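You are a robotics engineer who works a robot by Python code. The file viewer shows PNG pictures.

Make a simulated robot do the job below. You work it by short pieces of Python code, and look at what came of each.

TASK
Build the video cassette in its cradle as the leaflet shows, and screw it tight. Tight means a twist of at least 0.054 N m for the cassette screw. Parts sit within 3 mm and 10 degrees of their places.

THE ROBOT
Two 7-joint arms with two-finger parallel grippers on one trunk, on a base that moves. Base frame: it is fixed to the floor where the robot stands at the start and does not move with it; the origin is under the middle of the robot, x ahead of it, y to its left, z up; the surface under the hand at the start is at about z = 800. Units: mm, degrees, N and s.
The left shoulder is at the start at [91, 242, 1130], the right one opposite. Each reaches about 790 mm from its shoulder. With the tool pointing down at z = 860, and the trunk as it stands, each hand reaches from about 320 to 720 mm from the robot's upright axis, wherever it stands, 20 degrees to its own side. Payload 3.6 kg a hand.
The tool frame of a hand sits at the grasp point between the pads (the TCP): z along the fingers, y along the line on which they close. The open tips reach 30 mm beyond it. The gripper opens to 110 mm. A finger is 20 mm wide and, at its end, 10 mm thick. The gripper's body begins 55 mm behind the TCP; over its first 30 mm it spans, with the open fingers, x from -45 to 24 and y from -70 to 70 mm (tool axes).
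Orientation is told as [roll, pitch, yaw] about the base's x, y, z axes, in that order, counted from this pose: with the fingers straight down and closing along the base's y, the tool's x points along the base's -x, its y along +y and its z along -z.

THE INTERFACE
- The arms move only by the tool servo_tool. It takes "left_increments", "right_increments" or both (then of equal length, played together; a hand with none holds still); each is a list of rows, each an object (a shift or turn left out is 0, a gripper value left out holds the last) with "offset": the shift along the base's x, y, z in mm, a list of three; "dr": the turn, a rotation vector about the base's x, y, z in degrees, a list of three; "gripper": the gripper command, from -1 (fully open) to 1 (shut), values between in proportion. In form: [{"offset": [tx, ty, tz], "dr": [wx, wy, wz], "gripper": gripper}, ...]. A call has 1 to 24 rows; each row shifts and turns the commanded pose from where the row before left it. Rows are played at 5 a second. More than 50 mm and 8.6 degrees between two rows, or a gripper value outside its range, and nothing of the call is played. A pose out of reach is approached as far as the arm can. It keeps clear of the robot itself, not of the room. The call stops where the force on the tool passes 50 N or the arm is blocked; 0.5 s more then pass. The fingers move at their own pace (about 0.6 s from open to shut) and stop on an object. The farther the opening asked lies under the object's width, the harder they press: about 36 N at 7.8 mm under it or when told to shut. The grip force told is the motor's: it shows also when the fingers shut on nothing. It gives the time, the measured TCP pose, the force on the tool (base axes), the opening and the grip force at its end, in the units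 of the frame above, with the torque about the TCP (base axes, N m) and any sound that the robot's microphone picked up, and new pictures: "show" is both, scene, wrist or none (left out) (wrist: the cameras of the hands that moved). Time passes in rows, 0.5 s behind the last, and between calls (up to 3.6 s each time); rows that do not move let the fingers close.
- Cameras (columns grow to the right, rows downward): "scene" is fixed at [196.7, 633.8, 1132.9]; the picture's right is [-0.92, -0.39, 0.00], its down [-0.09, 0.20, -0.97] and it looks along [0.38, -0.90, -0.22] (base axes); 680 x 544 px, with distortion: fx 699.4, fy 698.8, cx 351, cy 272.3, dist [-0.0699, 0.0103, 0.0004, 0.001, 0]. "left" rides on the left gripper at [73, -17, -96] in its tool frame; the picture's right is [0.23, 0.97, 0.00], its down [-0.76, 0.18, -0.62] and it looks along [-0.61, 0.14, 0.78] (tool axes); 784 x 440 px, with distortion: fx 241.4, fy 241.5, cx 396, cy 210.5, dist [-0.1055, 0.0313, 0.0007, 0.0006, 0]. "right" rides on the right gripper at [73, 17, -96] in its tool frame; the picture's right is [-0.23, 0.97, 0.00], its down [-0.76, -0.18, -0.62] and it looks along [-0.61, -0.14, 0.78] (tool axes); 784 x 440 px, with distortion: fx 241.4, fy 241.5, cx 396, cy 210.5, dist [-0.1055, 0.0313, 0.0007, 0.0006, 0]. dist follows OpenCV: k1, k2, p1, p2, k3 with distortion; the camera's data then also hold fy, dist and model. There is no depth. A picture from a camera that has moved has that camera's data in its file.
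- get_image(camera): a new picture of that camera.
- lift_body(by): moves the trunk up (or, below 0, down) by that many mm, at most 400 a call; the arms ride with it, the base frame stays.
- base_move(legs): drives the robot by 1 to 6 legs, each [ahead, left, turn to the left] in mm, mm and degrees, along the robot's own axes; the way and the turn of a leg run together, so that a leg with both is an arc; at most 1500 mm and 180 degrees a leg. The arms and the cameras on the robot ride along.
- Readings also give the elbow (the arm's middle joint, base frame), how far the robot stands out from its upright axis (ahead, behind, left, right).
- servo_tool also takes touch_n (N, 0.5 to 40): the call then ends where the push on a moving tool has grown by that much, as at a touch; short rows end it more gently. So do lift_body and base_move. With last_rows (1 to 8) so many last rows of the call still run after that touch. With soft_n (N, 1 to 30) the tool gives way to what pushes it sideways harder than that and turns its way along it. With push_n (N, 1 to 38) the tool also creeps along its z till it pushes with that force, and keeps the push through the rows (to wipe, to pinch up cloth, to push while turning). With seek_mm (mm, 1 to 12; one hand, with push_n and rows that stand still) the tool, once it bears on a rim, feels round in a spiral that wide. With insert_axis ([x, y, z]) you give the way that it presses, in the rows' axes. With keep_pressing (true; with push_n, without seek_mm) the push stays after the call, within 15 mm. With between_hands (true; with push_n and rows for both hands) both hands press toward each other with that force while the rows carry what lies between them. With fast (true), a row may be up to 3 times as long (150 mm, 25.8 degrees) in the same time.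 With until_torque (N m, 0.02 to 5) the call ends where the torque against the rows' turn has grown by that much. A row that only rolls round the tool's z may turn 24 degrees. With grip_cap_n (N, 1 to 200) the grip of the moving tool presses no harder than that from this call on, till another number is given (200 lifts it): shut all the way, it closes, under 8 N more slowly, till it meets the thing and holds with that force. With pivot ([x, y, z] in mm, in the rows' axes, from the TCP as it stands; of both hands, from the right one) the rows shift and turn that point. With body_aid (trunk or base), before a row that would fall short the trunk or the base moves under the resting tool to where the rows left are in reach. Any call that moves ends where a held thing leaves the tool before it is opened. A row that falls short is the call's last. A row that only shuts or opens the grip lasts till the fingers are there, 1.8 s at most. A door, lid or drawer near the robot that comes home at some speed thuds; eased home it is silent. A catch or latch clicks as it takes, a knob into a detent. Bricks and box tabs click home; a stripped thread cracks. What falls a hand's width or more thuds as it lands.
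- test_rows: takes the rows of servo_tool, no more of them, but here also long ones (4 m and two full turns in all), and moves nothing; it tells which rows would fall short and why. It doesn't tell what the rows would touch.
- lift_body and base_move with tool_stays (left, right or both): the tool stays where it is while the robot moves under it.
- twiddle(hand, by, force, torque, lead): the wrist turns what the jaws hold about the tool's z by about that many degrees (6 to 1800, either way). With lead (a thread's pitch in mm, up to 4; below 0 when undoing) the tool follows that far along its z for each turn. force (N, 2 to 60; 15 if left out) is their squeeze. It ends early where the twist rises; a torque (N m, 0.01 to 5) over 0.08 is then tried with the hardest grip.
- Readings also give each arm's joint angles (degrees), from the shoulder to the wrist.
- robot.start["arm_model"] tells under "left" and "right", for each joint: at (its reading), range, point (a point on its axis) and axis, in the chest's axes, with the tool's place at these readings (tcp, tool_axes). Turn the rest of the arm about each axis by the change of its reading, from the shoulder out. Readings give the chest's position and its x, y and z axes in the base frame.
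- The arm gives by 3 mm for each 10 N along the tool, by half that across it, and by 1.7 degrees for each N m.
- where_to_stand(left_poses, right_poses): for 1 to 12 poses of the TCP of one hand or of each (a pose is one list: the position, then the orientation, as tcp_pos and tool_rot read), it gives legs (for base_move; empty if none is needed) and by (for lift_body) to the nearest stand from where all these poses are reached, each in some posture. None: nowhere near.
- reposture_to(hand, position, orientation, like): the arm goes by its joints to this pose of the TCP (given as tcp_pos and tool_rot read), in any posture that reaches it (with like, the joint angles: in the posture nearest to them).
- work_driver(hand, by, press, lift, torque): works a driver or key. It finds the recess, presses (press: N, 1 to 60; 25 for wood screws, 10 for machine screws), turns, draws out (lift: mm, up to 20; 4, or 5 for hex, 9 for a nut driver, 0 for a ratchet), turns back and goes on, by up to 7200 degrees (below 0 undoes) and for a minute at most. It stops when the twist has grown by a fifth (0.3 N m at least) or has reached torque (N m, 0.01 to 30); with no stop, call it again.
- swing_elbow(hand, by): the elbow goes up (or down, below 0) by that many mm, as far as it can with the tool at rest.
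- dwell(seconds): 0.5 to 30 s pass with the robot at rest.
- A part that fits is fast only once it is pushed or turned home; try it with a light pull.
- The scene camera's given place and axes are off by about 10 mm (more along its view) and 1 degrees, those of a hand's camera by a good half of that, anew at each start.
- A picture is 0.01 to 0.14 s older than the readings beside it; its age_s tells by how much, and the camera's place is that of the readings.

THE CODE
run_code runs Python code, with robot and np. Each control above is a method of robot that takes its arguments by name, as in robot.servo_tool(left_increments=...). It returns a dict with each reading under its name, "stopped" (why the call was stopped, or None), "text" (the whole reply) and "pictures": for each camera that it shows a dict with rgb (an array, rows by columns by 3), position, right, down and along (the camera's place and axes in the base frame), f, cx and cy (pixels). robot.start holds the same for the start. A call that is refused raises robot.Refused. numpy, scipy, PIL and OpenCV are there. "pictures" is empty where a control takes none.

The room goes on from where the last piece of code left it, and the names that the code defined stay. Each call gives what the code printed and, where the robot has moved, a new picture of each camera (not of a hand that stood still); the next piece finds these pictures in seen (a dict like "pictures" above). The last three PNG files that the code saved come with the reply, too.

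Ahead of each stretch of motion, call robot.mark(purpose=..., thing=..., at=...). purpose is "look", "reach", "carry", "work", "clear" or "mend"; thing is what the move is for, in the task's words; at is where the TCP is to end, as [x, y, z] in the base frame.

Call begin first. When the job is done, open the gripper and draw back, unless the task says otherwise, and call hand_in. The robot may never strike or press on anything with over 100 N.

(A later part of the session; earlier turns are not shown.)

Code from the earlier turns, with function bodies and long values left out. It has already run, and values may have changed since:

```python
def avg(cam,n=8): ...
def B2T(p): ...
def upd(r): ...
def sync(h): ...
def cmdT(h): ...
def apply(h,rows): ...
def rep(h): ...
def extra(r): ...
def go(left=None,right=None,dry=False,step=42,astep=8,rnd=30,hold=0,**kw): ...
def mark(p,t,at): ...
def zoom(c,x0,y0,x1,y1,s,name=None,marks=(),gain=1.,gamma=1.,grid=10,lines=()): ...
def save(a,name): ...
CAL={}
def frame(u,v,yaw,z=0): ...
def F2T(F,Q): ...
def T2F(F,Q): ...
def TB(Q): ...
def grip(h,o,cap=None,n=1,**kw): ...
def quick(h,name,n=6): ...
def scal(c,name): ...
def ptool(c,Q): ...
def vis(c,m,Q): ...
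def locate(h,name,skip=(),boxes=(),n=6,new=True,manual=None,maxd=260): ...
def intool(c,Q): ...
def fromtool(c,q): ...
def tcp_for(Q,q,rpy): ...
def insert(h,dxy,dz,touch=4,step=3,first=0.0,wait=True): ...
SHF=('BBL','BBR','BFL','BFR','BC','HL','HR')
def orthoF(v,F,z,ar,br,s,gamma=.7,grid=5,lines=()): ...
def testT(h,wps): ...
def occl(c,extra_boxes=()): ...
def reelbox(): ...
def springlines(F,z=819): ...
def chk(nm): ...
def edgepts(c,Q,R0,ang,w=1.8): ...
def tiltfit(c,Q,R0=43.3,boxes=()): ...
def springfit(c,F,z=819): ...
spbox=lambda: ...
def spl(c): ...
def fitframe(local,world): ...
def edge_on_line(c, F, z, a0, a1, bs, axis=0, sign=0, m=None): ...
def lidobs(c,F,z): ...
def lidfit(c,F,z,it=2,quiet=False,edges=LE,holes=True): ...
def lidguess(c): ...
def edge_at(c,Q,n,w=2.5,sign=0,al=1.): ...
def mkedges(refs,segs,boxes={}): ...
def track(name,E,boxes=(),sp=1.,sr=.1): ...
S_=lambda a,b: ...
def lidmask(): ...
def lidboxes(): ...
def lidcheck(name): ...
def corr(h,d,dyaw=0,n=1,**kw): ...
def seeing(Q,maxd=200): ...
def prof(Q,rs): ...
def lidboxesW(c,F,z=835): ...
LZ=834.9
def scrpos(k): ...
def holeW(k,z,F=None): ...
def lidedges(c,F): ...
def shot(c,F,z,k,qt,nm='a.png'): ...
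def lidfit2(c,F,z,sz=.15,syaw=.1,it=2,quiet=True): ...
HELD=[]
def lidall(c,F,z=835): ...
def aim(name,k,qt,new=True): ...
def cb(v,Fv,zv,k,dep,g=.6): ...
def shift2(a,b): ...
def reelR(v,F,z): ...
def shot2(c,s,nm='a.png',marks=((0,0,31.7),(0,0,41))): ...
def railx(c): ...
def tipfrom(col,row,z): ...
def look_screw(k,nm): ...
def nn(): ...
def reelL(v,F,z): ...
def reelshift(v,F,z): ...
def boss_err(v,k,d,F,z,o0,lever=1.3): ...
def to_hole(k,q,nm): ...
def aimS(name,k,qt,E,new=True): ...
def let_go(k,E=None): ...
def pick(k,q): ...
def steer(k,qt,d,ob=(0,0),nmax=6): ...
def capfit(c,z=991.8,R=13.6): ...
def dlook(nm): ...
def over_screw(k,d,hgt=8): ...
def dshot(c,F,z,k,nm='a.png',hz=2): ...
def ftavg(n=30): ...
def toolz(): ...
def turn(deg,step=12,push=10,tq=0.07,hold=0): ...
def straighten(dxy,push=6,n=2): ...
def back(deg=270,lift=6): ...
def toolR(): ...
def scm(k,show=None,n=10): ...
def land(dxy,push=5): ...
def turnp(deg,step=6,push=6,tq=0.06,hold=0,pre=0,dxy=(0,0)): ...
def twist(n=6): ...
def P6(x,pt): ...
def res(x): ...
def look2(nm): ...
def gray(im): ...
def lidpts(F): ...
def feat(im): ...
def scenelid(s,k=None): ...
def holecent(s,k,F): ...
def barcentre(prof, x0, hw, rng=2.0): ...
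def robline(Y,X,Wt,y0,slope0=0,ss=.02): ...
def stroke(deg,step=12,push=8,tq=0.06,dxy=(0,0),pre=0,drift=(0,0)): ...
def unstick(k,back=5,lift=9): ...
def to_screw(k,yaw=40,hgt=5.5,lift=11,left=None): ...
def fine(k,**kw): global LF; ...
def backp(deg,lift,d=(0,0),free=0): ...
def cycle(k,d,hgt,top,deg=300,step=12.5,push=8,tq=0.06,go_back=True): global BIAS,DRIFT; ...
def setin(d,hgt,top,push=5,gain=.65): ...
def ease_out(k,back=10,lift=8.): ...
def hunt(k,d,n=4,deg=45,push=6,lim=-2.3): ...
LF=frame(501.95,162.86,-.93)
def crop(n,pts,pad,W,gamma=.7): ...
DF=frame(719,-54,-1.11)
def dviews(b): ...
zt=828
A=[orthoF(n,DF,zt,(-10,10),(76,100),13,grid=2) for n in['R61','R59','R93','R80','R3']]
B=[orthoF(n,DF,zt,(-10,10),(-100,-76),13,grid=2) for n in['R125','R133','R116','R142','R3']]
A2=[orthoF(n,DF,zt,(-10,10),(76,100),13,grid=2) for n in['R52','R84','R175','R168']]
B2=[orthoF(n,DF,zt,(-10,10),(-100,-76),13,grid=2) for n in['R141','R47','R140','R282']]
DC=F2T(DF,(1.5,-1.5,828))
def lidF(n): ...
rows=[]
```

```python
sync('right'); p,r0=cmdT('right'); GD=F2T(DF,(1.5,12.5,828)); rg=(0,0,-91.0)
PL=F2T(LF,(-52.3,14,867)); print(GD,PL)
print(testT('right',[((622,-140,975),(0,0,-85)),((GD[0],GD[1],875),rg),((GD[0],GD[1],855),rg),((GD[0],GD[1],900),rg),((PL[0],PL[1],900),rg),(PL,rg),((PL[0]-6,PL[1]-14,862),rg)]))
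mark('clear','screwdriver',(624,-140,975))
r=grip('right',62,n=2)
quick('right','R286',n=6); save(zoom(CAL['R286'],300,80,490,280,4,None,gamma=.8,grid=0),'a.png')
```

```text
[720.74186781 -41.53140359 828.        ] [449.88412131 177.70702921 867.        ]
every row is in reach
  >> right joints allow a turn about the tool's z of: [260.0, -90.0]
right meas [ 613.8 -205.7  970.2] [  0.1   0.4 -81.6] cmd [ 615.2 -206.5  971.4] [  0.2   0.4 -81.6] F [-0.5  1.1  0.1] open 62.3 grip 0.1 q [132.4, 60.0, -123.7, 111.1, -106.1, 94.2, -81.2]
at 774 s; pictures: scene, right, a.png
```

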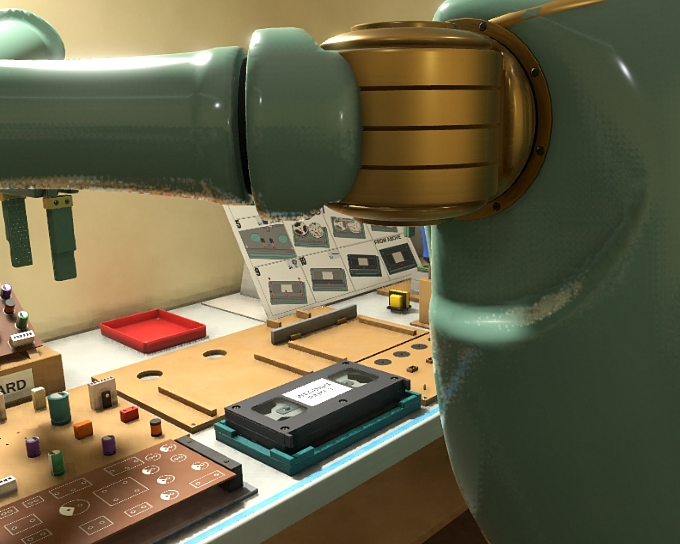

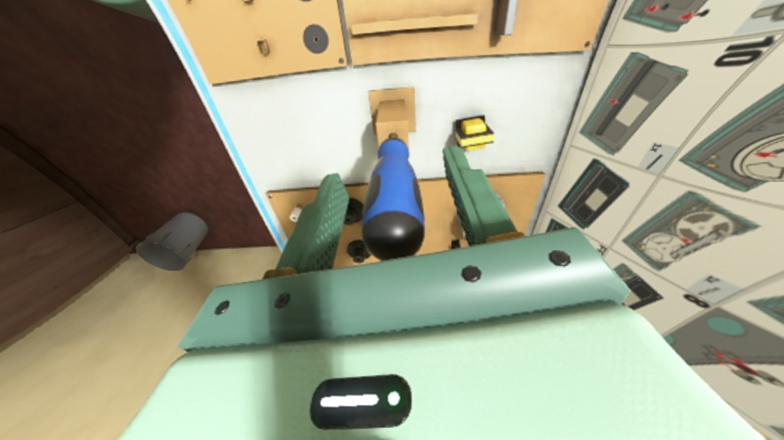

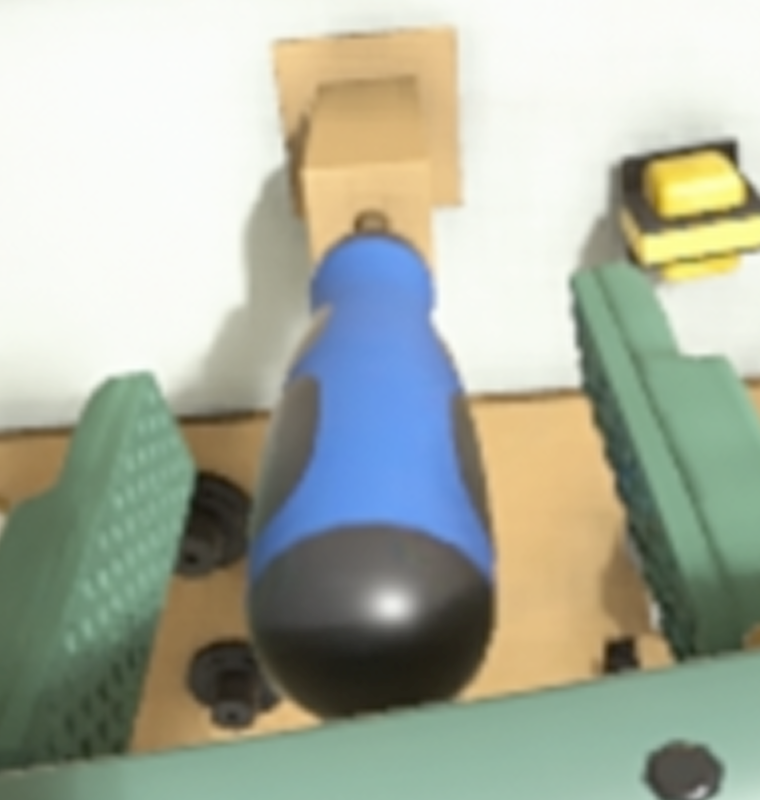

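```python
sync('right'); p,r0=cmdT('right'); mark('reach','cassette door',(GD[0],GD[1],872))
wp=[((p[0]-6,p[1]+45,p[2]+8),None,None),((650,-105,965),(0,0,-87),None),((GD[0],GD[1]-2,900),rg,24),((GD[0],GD[1],872),rg,None)]
go(right=wp,rnd=18,step=36)
quick('right','R287',n=12); c=CAL['R287']
save(np.hstack([orthoF('R287',DF,828,(-25,25),(20,100),8,grid=5)]),'a.png'); print(T2F(DF,B2T(c['P'])))
```

```text
>> right joints allow a turn about the tool's z of: [240.0, -110.0]
right meas [724.3 -42.  874.3] [  0.2  -0.1 -91.2] cmd [720.7 -41.5 872. ] [  0.   0. -91.] F [ 0.4 -0.3  0. ] open 24.1 grip 0.0 q [108.5, 24.5, -114.6, 79.3, -103.2, 83.1, -61.3]
[  4.88336301  11.99360017 874.21701128]
at 776 s; pictures: scene, right, a.png
```

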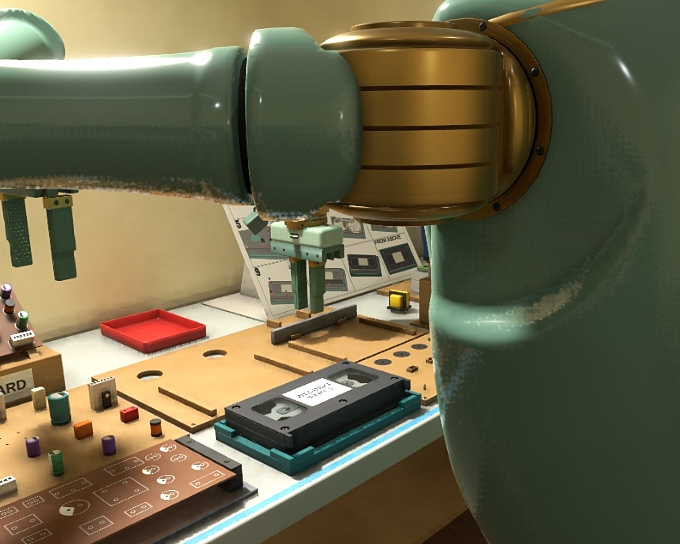

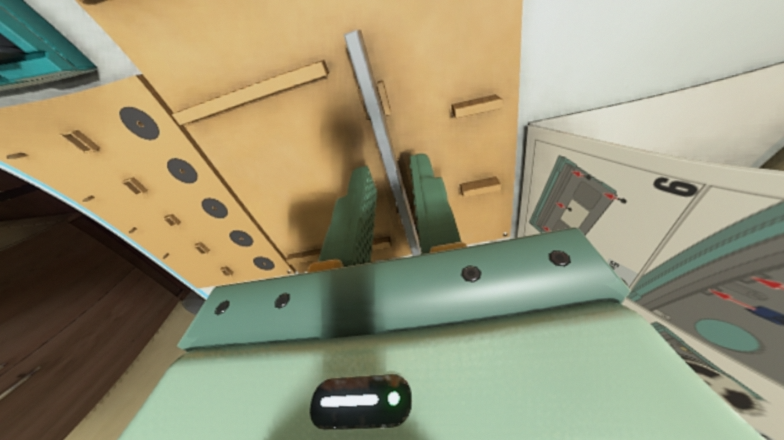

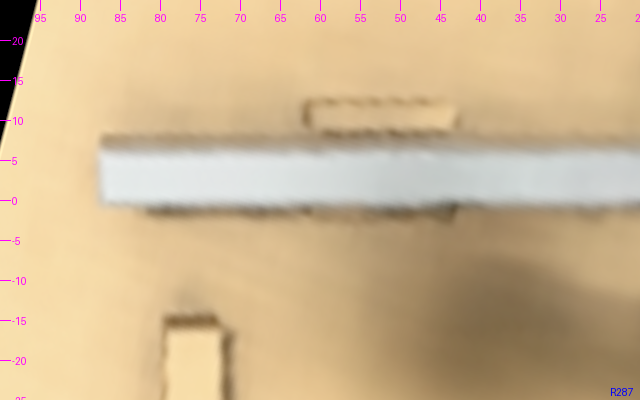

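```python
c=locate('right','R287',skip=SHF,new=False,maxd=330)
def doorline(c,F,z,bs,a0,w=7,rng=2.2):
    E1=edge_on_line(c,F,z,a0-w/2-rng,a0-w/2+rng,bs,0,sign=1); E2=edge_on_line(c,F,z,a0+w/2-rng,a0+w/2+rng,bs,0,sign=-1)
    return E1,E2
E1,E2_=doorline(c,DF,828,np.arange(-50,86,9),2.0)
print(E1.round(2)); print(E2_.round(2))
save(orthoF('R287',DF,828,(-15,15),(-95,95),6.5,grid=5),'a.png'); print(T2F(DF,B2T(c['P'])))
```

```text
R287 pose [723.68 -42.57 873.86] [ 2.60e-01 -6.00e-02 -9.11e+01] vs reading [-0.43 -0.47 -0.35] sd [0.38 0.25 0.33] vs cmd [ 2.94 -1.04  1.86]
    {'d1': [0.3, 0.4], 'd2': [-0.2, -0.1], 'd3': [0.0, -0.1], 'd4': [0.1, -0.0], 'd5': [-0.2, -0.2]}
[[-50.    -0.51   4.32]
 [-41.    -1.68   7.77]
 [-32.    -1.46   4.36]
 [-23.    -1.69  10.44]
 [-14.    -0.92   7.78]
 [ -5.    -1.17  16.45]
 [  4.    -0.84  18.63]
 [ 13.    -0.69  17.2 ]
 [ 22.    -0.54  23.34]
 [ 31.    -0.76  25.69]
 [ 40.    -0.5   31.81]
 [ 49.    -1.13  36.9 ]
 [ 58.    -0.76  29.4 ]
 [ 67.    -1.01  42.46]
 [ 76.    -0.95  42.71]
 [ 85.    -0.45  21.77]]
[[ 4.    5.24 23.27]
 [13.    5.83 14.14]
 [22.    5.6  18.2 ]
 [31.    5.32 19.37]
 [40.    5.36 16.11]
 [49.    5.85 20.52]
 [58.    5.7  23.85]
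 [67.    5.54 26.15]
 [76.    5.53 26.  ]
 [85.    5.65 28.26]]
[  4.45963448  11.5172497  873.86263191]
at 776 s; pictures: a.png
```

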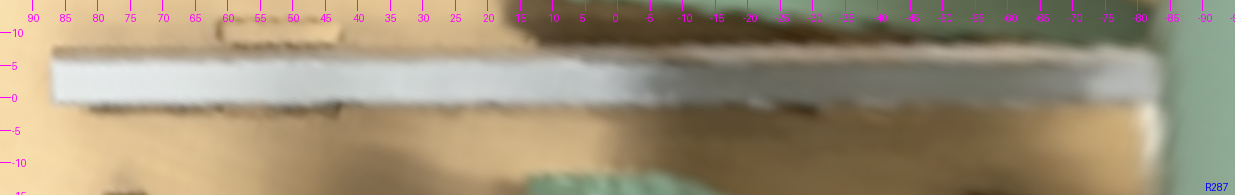

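```python
mark('reach','cassette door',(721.5,-42.5,854.8))
corr('right',(-1.8,0,-18.3),n=3)
c=locate('right','R288',skip=SHF,maxd=330,n=12)
E1,E2_=doorline(c,DF,828,np.arange(31,84,7),2.4); print(np.median(E1[:,1]),np.median(E2_[:,1]),T2F(DF,B2T(c['P'])))
save(orthoF('R288',DF,828,(-15,15),(-45,95),9,grid=5),'a.png')
```

```text
right meas [719.3 -41.7 856.2] [  0.1  -0.1 -91.2] cmd [721.9 -42.6 855.6] [  0.3  -0.1 -91.1] F [ 0.4  0.1 -0.1] open 24.1 grip 0.1 q [106.6, 24.4, -114.9, 79.2, -104.1, 81.4, -60.1]
R288 pose [720.48 -42.96 855.67] [  0.14  -0.11 -91.1 ] vs reading [ 1.18 -0.84 -0.54] sd [0.35 0.24 0.31] vs cmd [-1.41 -0.39  0.1 ]
    {'d1': [0.0, 0.1], 'd2': [-0.1, -0.2], 'd3': [0.3, 0.1], 'd4': [0.1, -0.1], 'd5': [0.1, -0.1]}
-1.421762201274242 5.087631846388728 [  1.26249785  11.06999658 855.66586742]
at 777 s; pictures: scene, right, a.png
```

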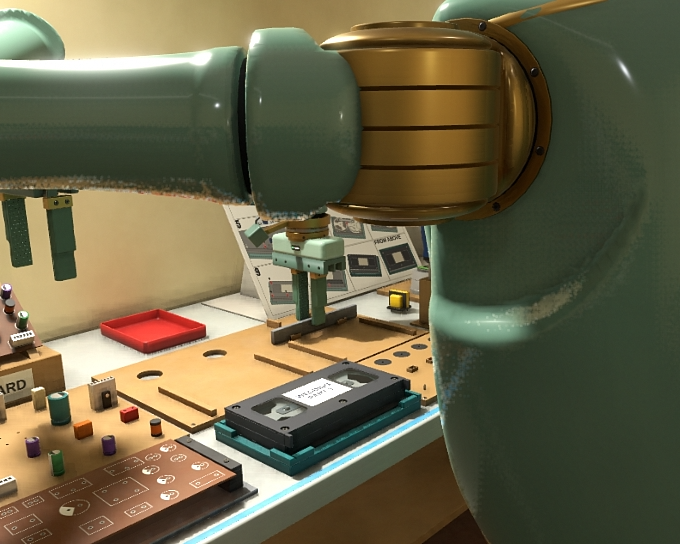

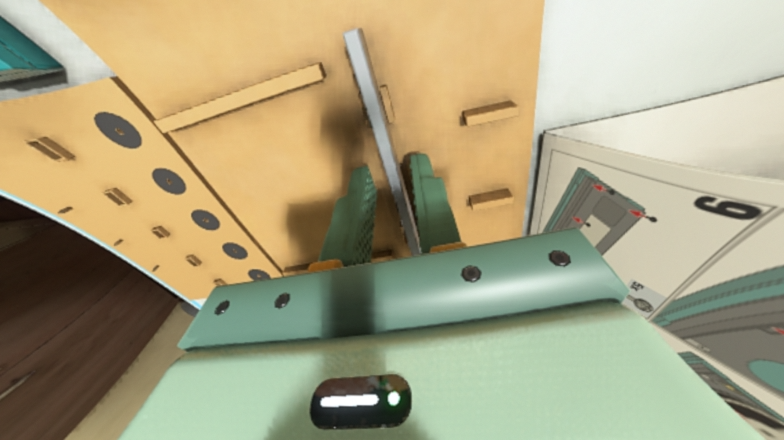

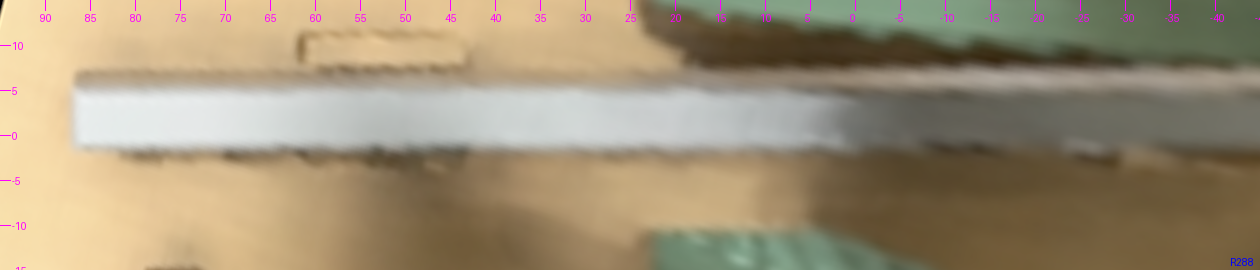

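```python
rows=[{'offset':[float(x) for x in TB(np.array([.5,0,-1.4]))]},{'gripper':1.0},{}]
r=upd(robot.servo_tool(right_increments=rows,grip_cap_n=20)); apply('right',rows); extra(r); rep('right')
c=locate('right','R289',skip=SHF,maxd=330,n=12)
E1,E2_=doorline(c,DF,828,np.arange(31,84,7),1.8); print(np.median(E1[:,1]),np.median(E2_[:,1]),T2F(DF,B2T(c['P'])))
En=edge_on_line(c,DF,828,84,90,[1.8],1); print(En)
s=scal(avg('scene',12),'S35')
save(orthoF('R289',DF,828,(-15,15),(-45,95),9,grid=5),'a.png'); save(zoom(s,260,290,365,355,10,None,gamma=.7,grid=10),'b.png')
```

```text
>> right joints allow a turn about the tool's z of: [240.0, -110.0]
right meas [721.8 -42.9 854.3] [  0.   -0.1 -91.1] cmd [721.  -43.  854.3] [  0.1  -0.1 -91.1] F [-0.3  0.1 -0.3] open 6.0 grip 22.2 q [106.3, 24.3, -114.9, 78.6, -103.9, 81.4, -60.5]
R289 pose [721.56 -43.41 853.98] [ 1.000e-02 -1.100e-01 -9.107e+01] vs reading [-0.41 -0.29  0.03] sd [0.37 0.24 0.31] vs cmd [ 0.58 -0.45 -0.29]
    {'d1': [0.1, 0.0], 'd2': [-0.2, 0.0], 'd3': [0.0, -0.0], 'd4': [-0.1, 0.0]}
-0.7578212077852413 5.6240257656696855 [  2.34999792  10.63906629 853.97559752]
[[ 1.8        86.84413285 47.35403824]]
at 779 s; pictures: scene, right, a.png, b.png
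```

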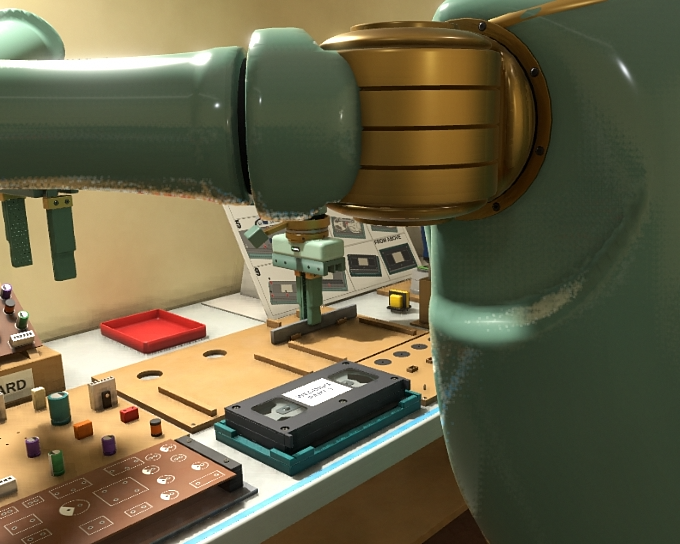

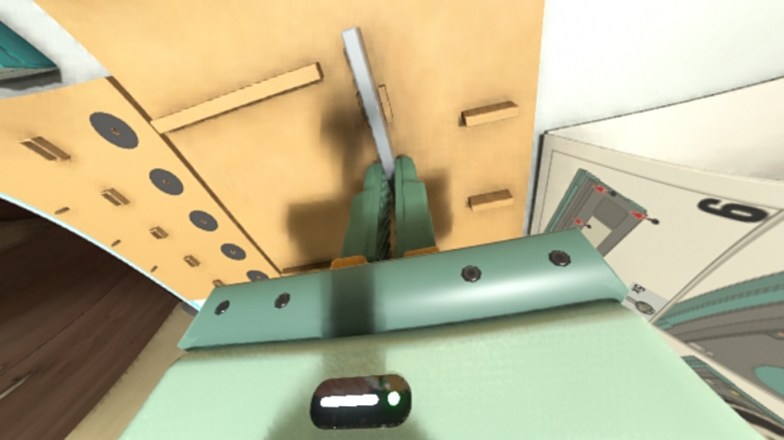

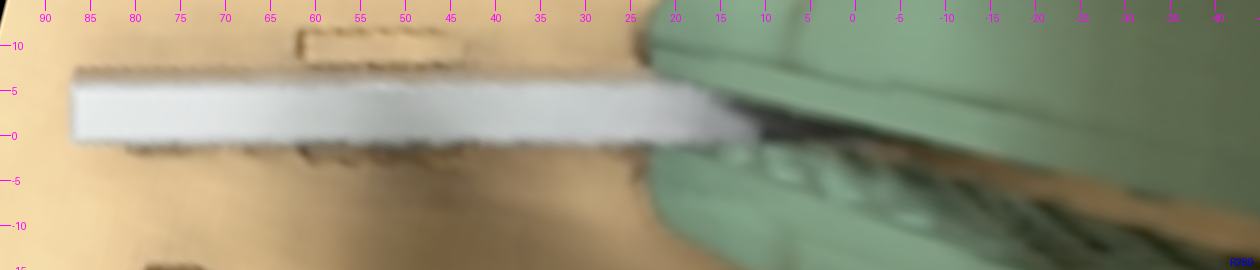

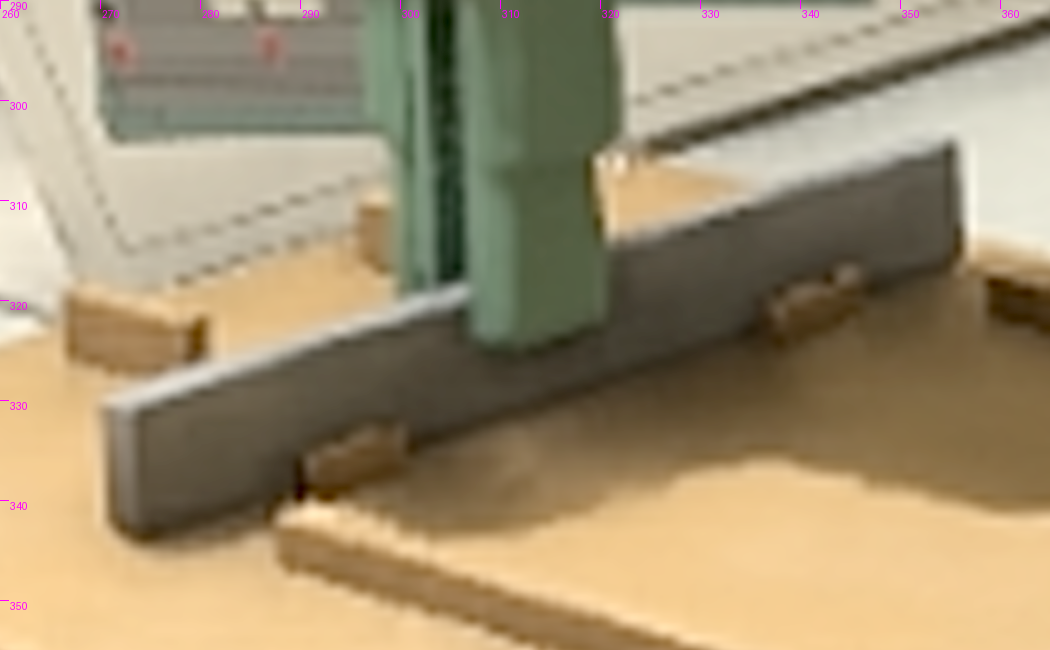

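```python
qT=intool(c,F2T(DF,(2.43,86.84-88.5,828))); qL=intool(c,F2T(DF,(2.43,86.84,828))); print(qT.round(2),qL.round(2))
rpl=(0,-.1,-91.07+(-.93+1.11))
P=tcp_for(F2T(LF,(-52.3,0,LZ+5+22)),qT,rpl); print(P)
p,r0=cmdT('right'); mark('carry','cassette door',P)
wp=[((p[0],p[1],p[2]+22),None,None),((670,10,905),rpl,None),((P[0]+30,P[1]-20,P[2]+14),rpl,None),((P[0],P[1],P[2]+10),rpl,None),(P,rpl,None)]
go(right=wp,rnd=12,step=34)
quick('right','R290',n=12); c=CAL['R290']; s=scal(avg('scene',12),'S36')
save(zoom(c,300,0,500,200,5,None,gamma=.6,grid=10,marks=ptool(c,[qL])),'a.png'); save(zoom(s,262,345,425,460,7,None,gamma=.6,grid=10),'b.png')
```

```text
[-12.25   0.07  26.  ] [76.25  0.13 25.83]
[449.78183244 176.00169684 887.87837524]
  >> right joints allow a turn about the tool's z of: [200.0, -90.0]
right meas [448.7 173.6 886.6] [ -0.   -0.1 -91.2] cmd [449.8 176.  887.9] [  0.   -0.1 -90.9] F [-0.6 -0.2 -0.1] open 6.0 grip 22.4 q [109.3, -3.6, -105.6, 114.0, -114.2, 85.9, 2.6]
at 783 s; pictures: scene, right, a.png, b.png
```

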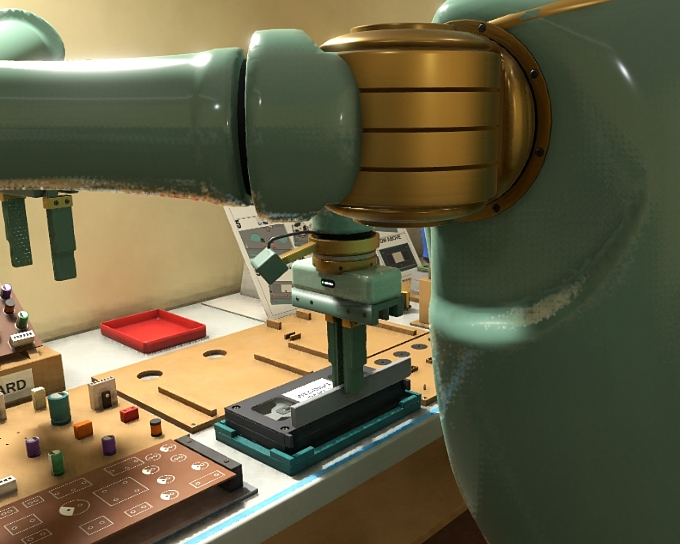

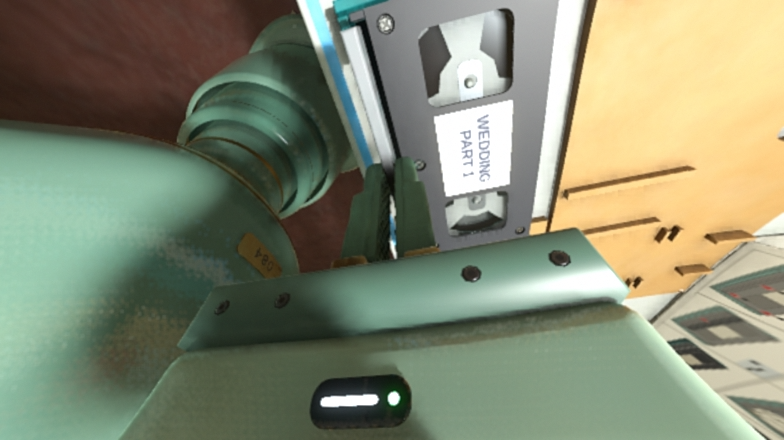

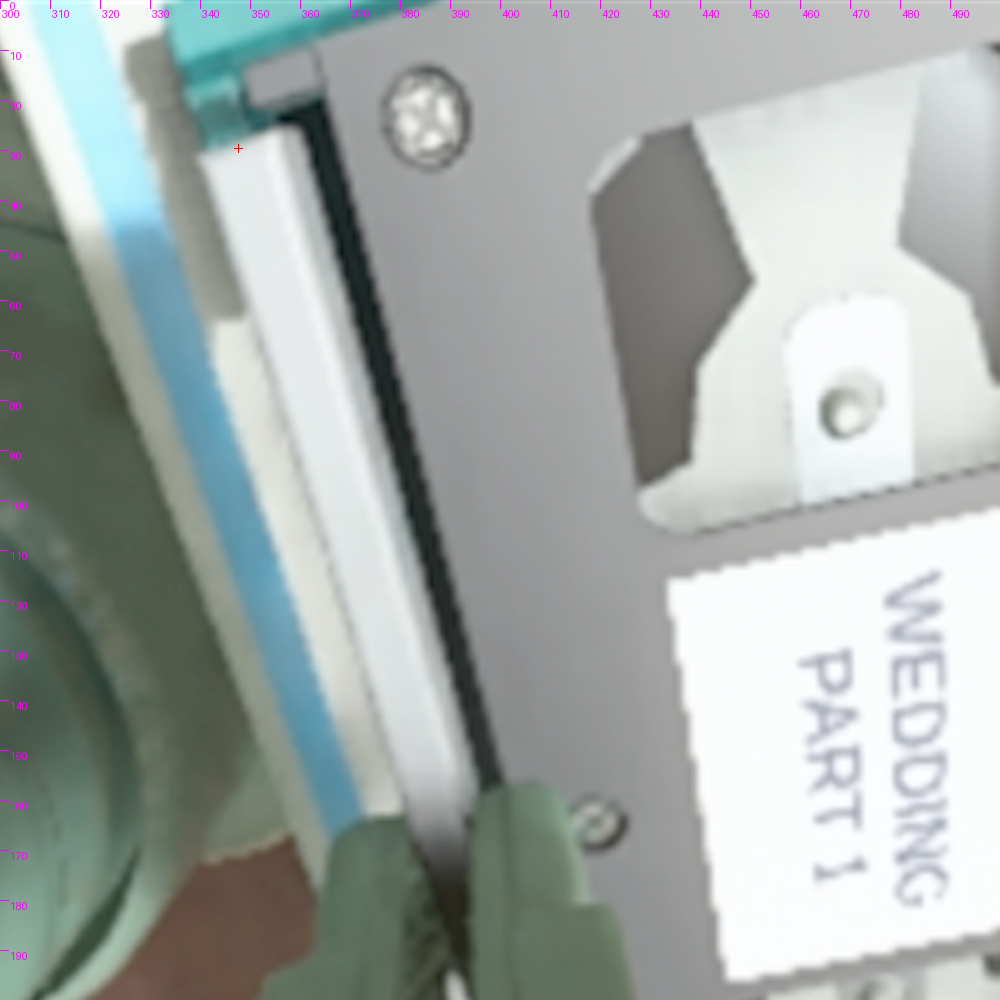

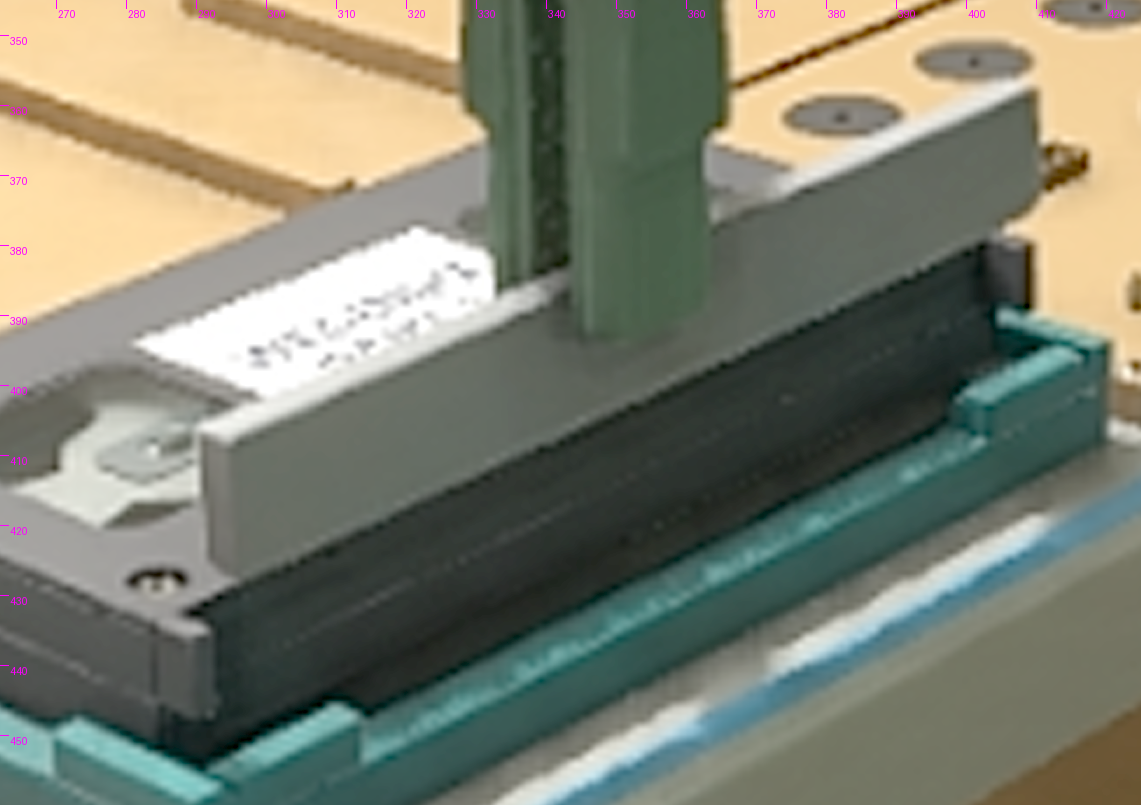

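```python
def doormeas(name,img=True):
    c=CAL[name]; F,z=lidfit2(c,LF,LZ,sz=.5,syaw=.3,quiet=False)
    zt=fromtool(c,qT)[2]; Tt=T2F(F,fromtool(c,qT)); Tl=T2F(F,fromtool(c,qL))
    fr=edge_on_line(c,F,z,-50,-46,np.arange(26,86,6),0,sign=1); ear=edge_on_line(c,F,z-.5,87,91.5,[-50.5,-51.5],1,sign=1)
    a0=Tl[0]; e1=edge_on_line(c,F,zt,a0-5,a0-1.5,np.arange(30,84,6),0); e2=edge_on_line(c,F,zt,a0+2,a0+4.2,np.arange(30,84,6),0,sign=-1); en=edge_on_line(c,F,zt,Tl[1]-2,Tl[1]+2,[a0],1,sign=-1)
    lin=lambda E:(np.polyval(np.polyfit(E[:,0],E[:,1],1),55).round(2),np.degrees(np.polyfit(E[:,0],E[:,1],1)[0]).round(2)) if len(E)>2 else None
    print('door top centre',Tt.round(2),'left end',Tl.round(2),'yaw to lid',round(-np.degrees(np.arctan2(Tl[0]-Tt[0],Tl[1]-Tt[1])),2),'bottom over lid top',round(zt-22-z,2),'tips over lid top',round(B2T(c['P'])[2]-31.7-z,2))
    print('lid front',lin(fr),'ear',ear[:,1].round(2) if len(ear) else None,'door outer',lin(e1),'inner',lin(e2),'end',en[:,1].round(2) if len(en) else None)
    if img: save(np.vstack([orthoF(name,F,z-.5,(-64,-40),(20,100),14,gamma=.6,grid=2),orthoF(name,F,zt,(-64,-40),(20,100),14,gamma=1,grid=2)]),'a.png')
    return F,z,Tt,Tl
F,z,Tt,Tl=doormeas('R290')
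```

```text
lid [503.12 162.61  -1.31 834.27] n 58 res 0.12
door top centre [-54.47  -2.4  861.16] left end [-54.67  86.1  861.18] yaw to lid 0.13 bottom over lid top 4.89 tips over lid top 21.17
lid front (np.float64(-48.65), np.float64(-0.03)) ear [90.   90.01] door outer (np.float64(-57.38), np.float64(-0.42)) inner (np.float64(-51.21), np.float64(-0.27)) end [86.47]
at 783 s; pictures: a.png
```

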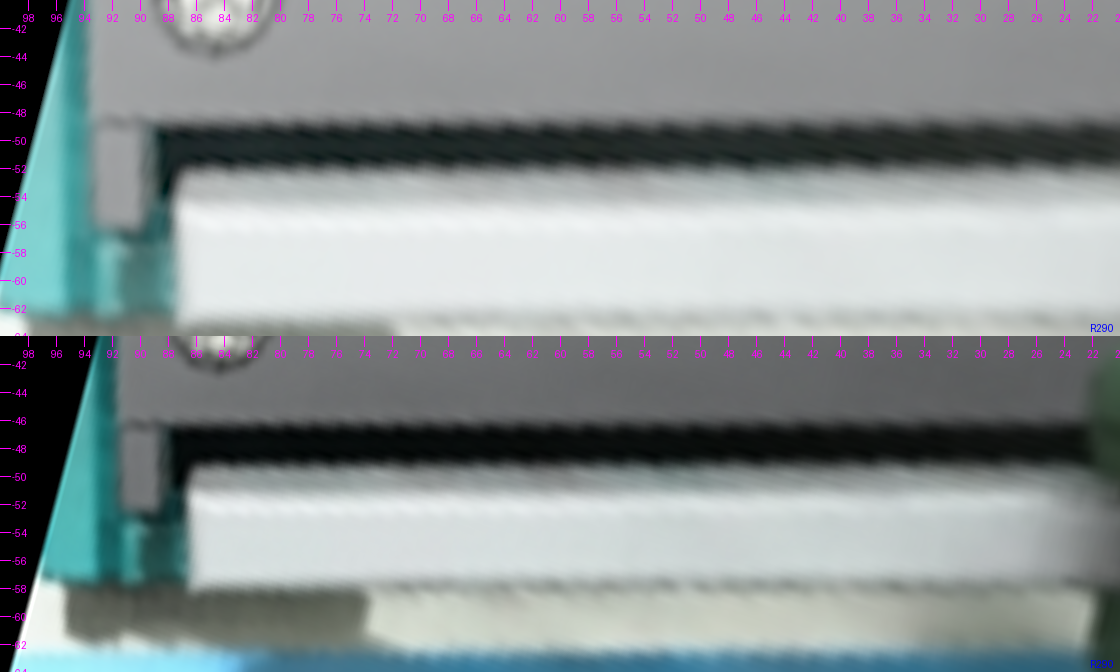

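```python
sync('right'); corr('right',(1.1,1.7,-2.5),dyaw=-.2,n=1)
quick('right','R291',n=12); F,z,Tt,Tl=doormeas('R291')
s=scal(avg('scene',12),'S36'); save(np.hstack([zoom(s,275,400,315,450,12,None,gamma=.6,grid=5),zoom(s,385,350,425,400,12,None,gamma=.6,grid=5)]),'b.png')
```

```text
right meas [448.7 175.8 885.6] [  0.   -0.2 -91.1] cmd [449.8 175.3 884.1] [  0.   -0.1 -91.4] F [ 0.6  0.5 -0.2] open 6.0 grip 22.5 q [109.0, -4.0, -105.8, 113.2, -114.2, 85.8, 2.2]
lid [501.84 162.57  -1.32 834.1 ] n 60 res 0.11
door top centre [-5.283e+01  4.000e-02  8.590e+02] left end [-53.13  88.54 858.98] yaw to lid 0.19 bottom over lid top 2.89 tips over lid top 19.17
lid front (np.float64(-48.76), np.float64(-0.19)) ear [90.21 90.33] door outer (np.float64(-56.11), np.float64(-0.26)) inner (np.float64(-49.57), np.float64(-0.27)) end [88.91]
at 783 s; pictures: scene, a.png, b.png
```

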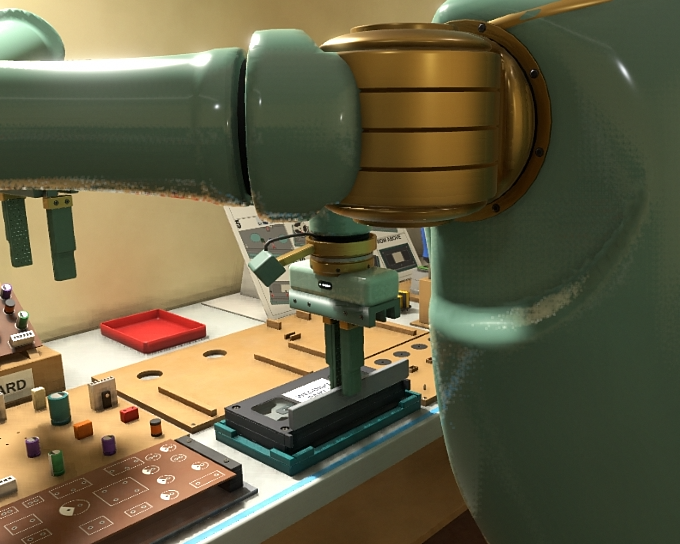

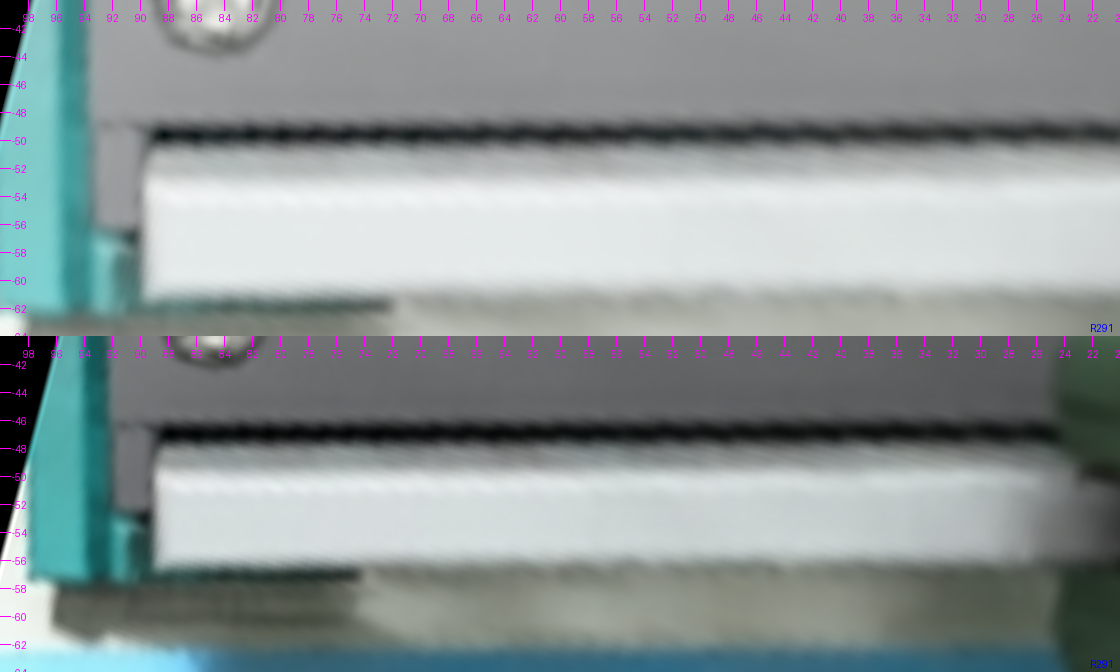

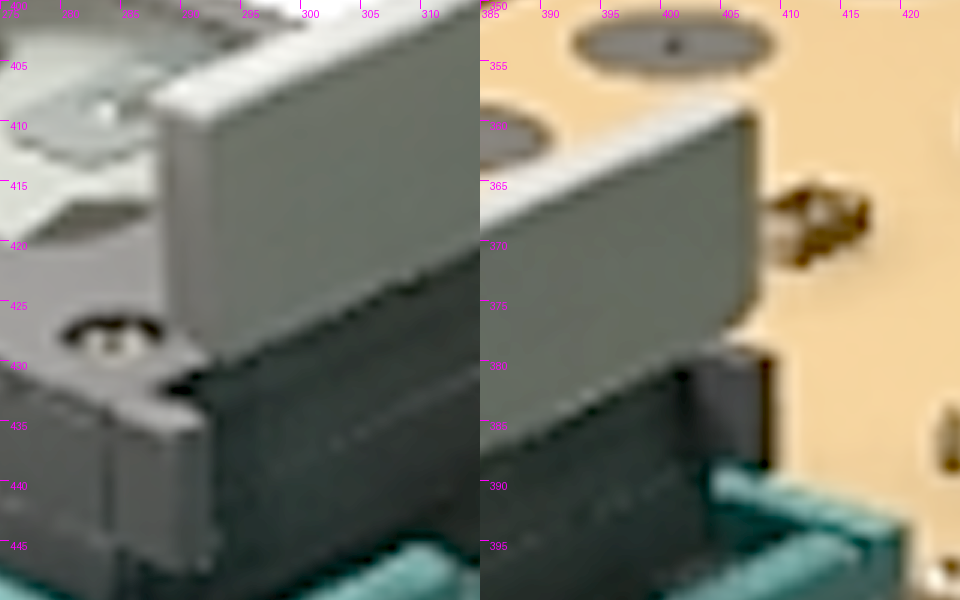

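```python
mark('carry','cassette door',(449.5,176,867.5))
r=insert('right',(0,0),17.5,touch=3,step=2.2,first=1.0)
quick('right','R292',n=12); F,z,Tt,Tl=doormeas('R292')
s=scal(avg('scene',12),'S36'); save(zoom(s,262,355,425,465,7,None,gamma=.55,grid=10),'b.png')
```

```text
>> right joints allow a turn about the tool's z of: [200.0, -100.0]
  >> stopped in row 7 (right hand): the force on the tool changed by as much as was asked; the commanded pose now lies on the row's line, as far along as the tool got
STOPPED stopped in row 7 (right hand): the force on the tool changed by as much as was asked; the commanded pose now lies on the row's line, as far along as the tool got
right meas [449.9 179.2 876. ] [  0.   -0.3 -91.2] cmd [449.8 175.3 866.6] [  0.   -0.1 -91.4] F [-0.3 -2.9 -1.4] open 6.0 grip 21.9 q [108.0, -4.8, -107.0, 112.2, -115.0, 85.2, 2.5]
lid [501.98 163.72  -1.47 835.11] n 58 res 0.11
door top centre [-5.1920e+01  8.1000e-01  8.4978e+02] left end [-52.32  89.31 849.35] yaw to lid 0.26 bottom over lid top -7.33 tips over lid top 8.89
lid front (np.float64(-47.45), np.float64(-1.59)) ear [91.16 91.12] door outer (np.float64(-55.54), np.float64(-0.23)) inner (np.float64(-48.61), np.float64(-0.19)) end [89.6]
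at 785 s; pictures: scene, right, a.png, b.png
```

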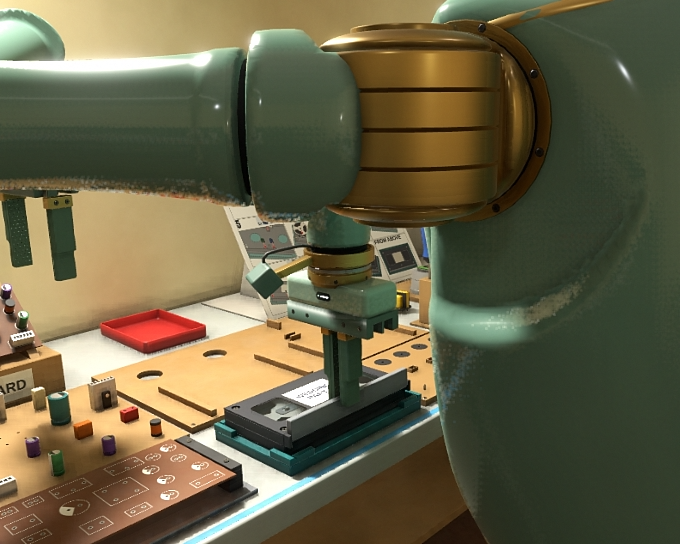

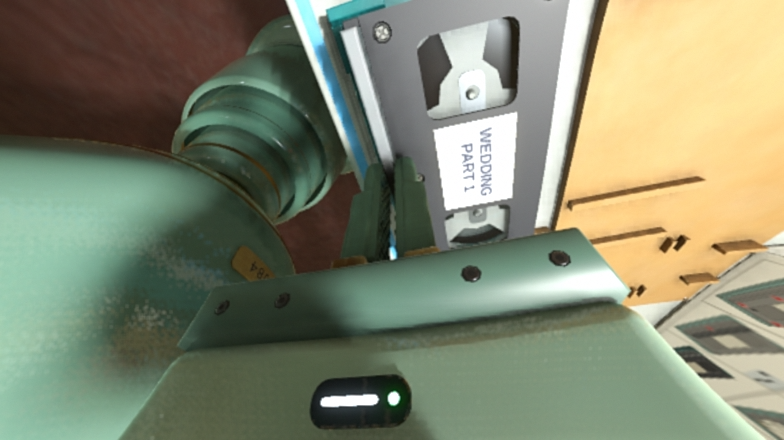

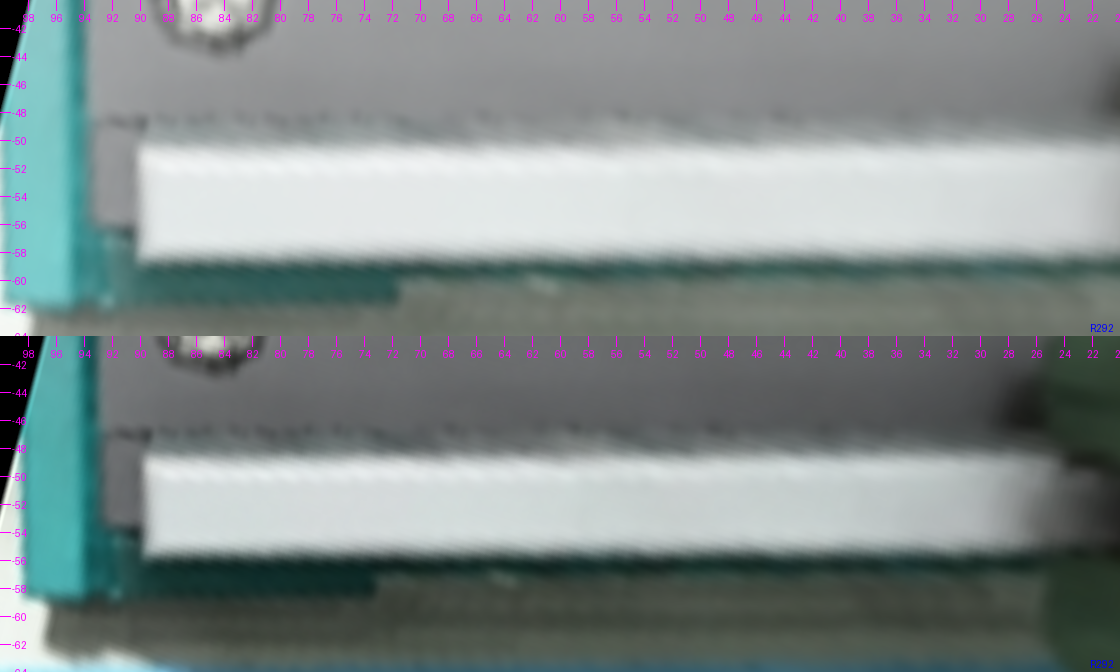

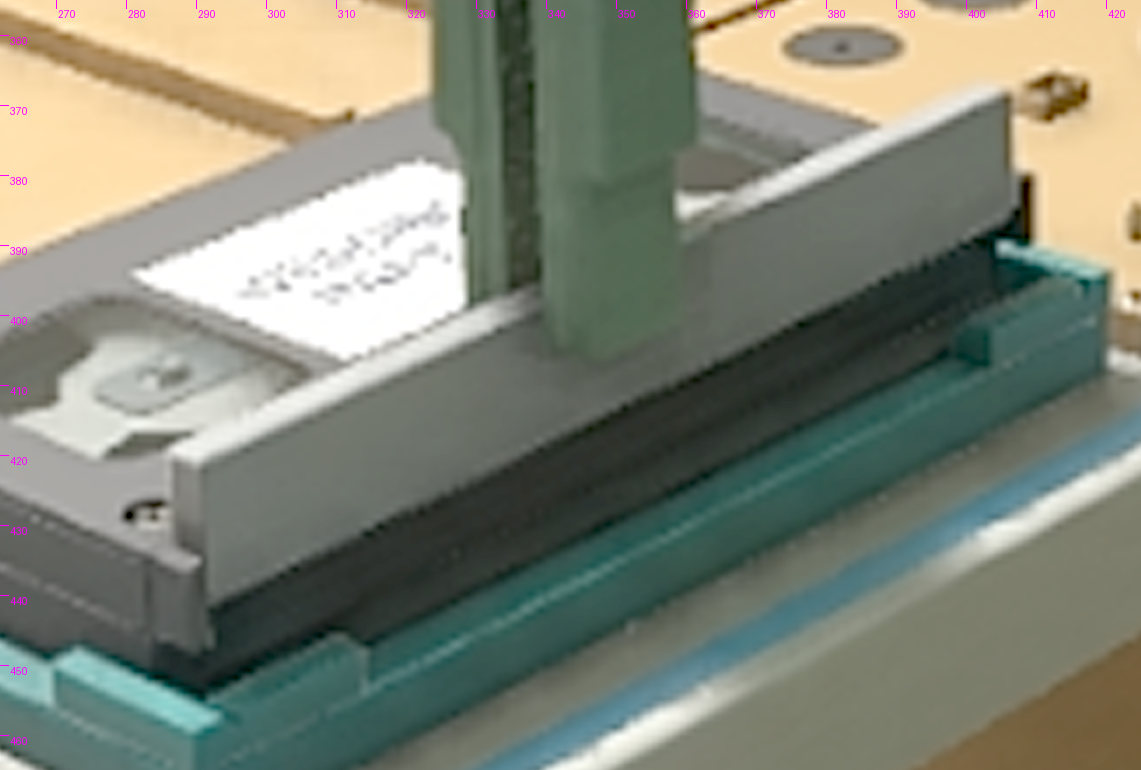

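```python
sync('right')
r=insert('right',(-.5,-1.6),7.6,touch=5,step=1.8,first=.6)
quick('right','R293',n=12); F,z,Tt,Tl=doormeas('R293')
s=scal(avg('scene',12),'S36'); save(zoom(s,262,355,425,465,7,None,gamma=.55,grid=10),'b.png')
```

```text
>> right joints allow a turn about the tool's z of: [200.0, -100.0]
right meas [450.6 176.6 868.4] [ -0.1   0.  -91.2] cmd [449.4 177.6 868.4] [  0.   -0.3 -91.2] F [-0.2  0.  -0.4] open 6.0 grip 21.9 q [107.1, -4.5, -107.9, 112.3, -115.9, 84.3, 3.0]
lid [501.85 163.13  -1.44 835.24] n 57 res 0.11
door top centre [-5.1710e+01 -1.6000e-01  8.4213e+02] left end [-52.07  88.34 842.2 ] yaw to lid 0.23 bottom over lid top -15.12 tips over lid top 1.17
lid front (np.float64(-47.24), np.float64(-0.45)) ear [90.08 90.06] door outer (np.float64(-55.36), np.float64(-0.16)) inner (np.float64(-48.41), np.float64(-0.38)) end [88.75]
at 786 s; pictures: scene, right, a.png, b.png
```

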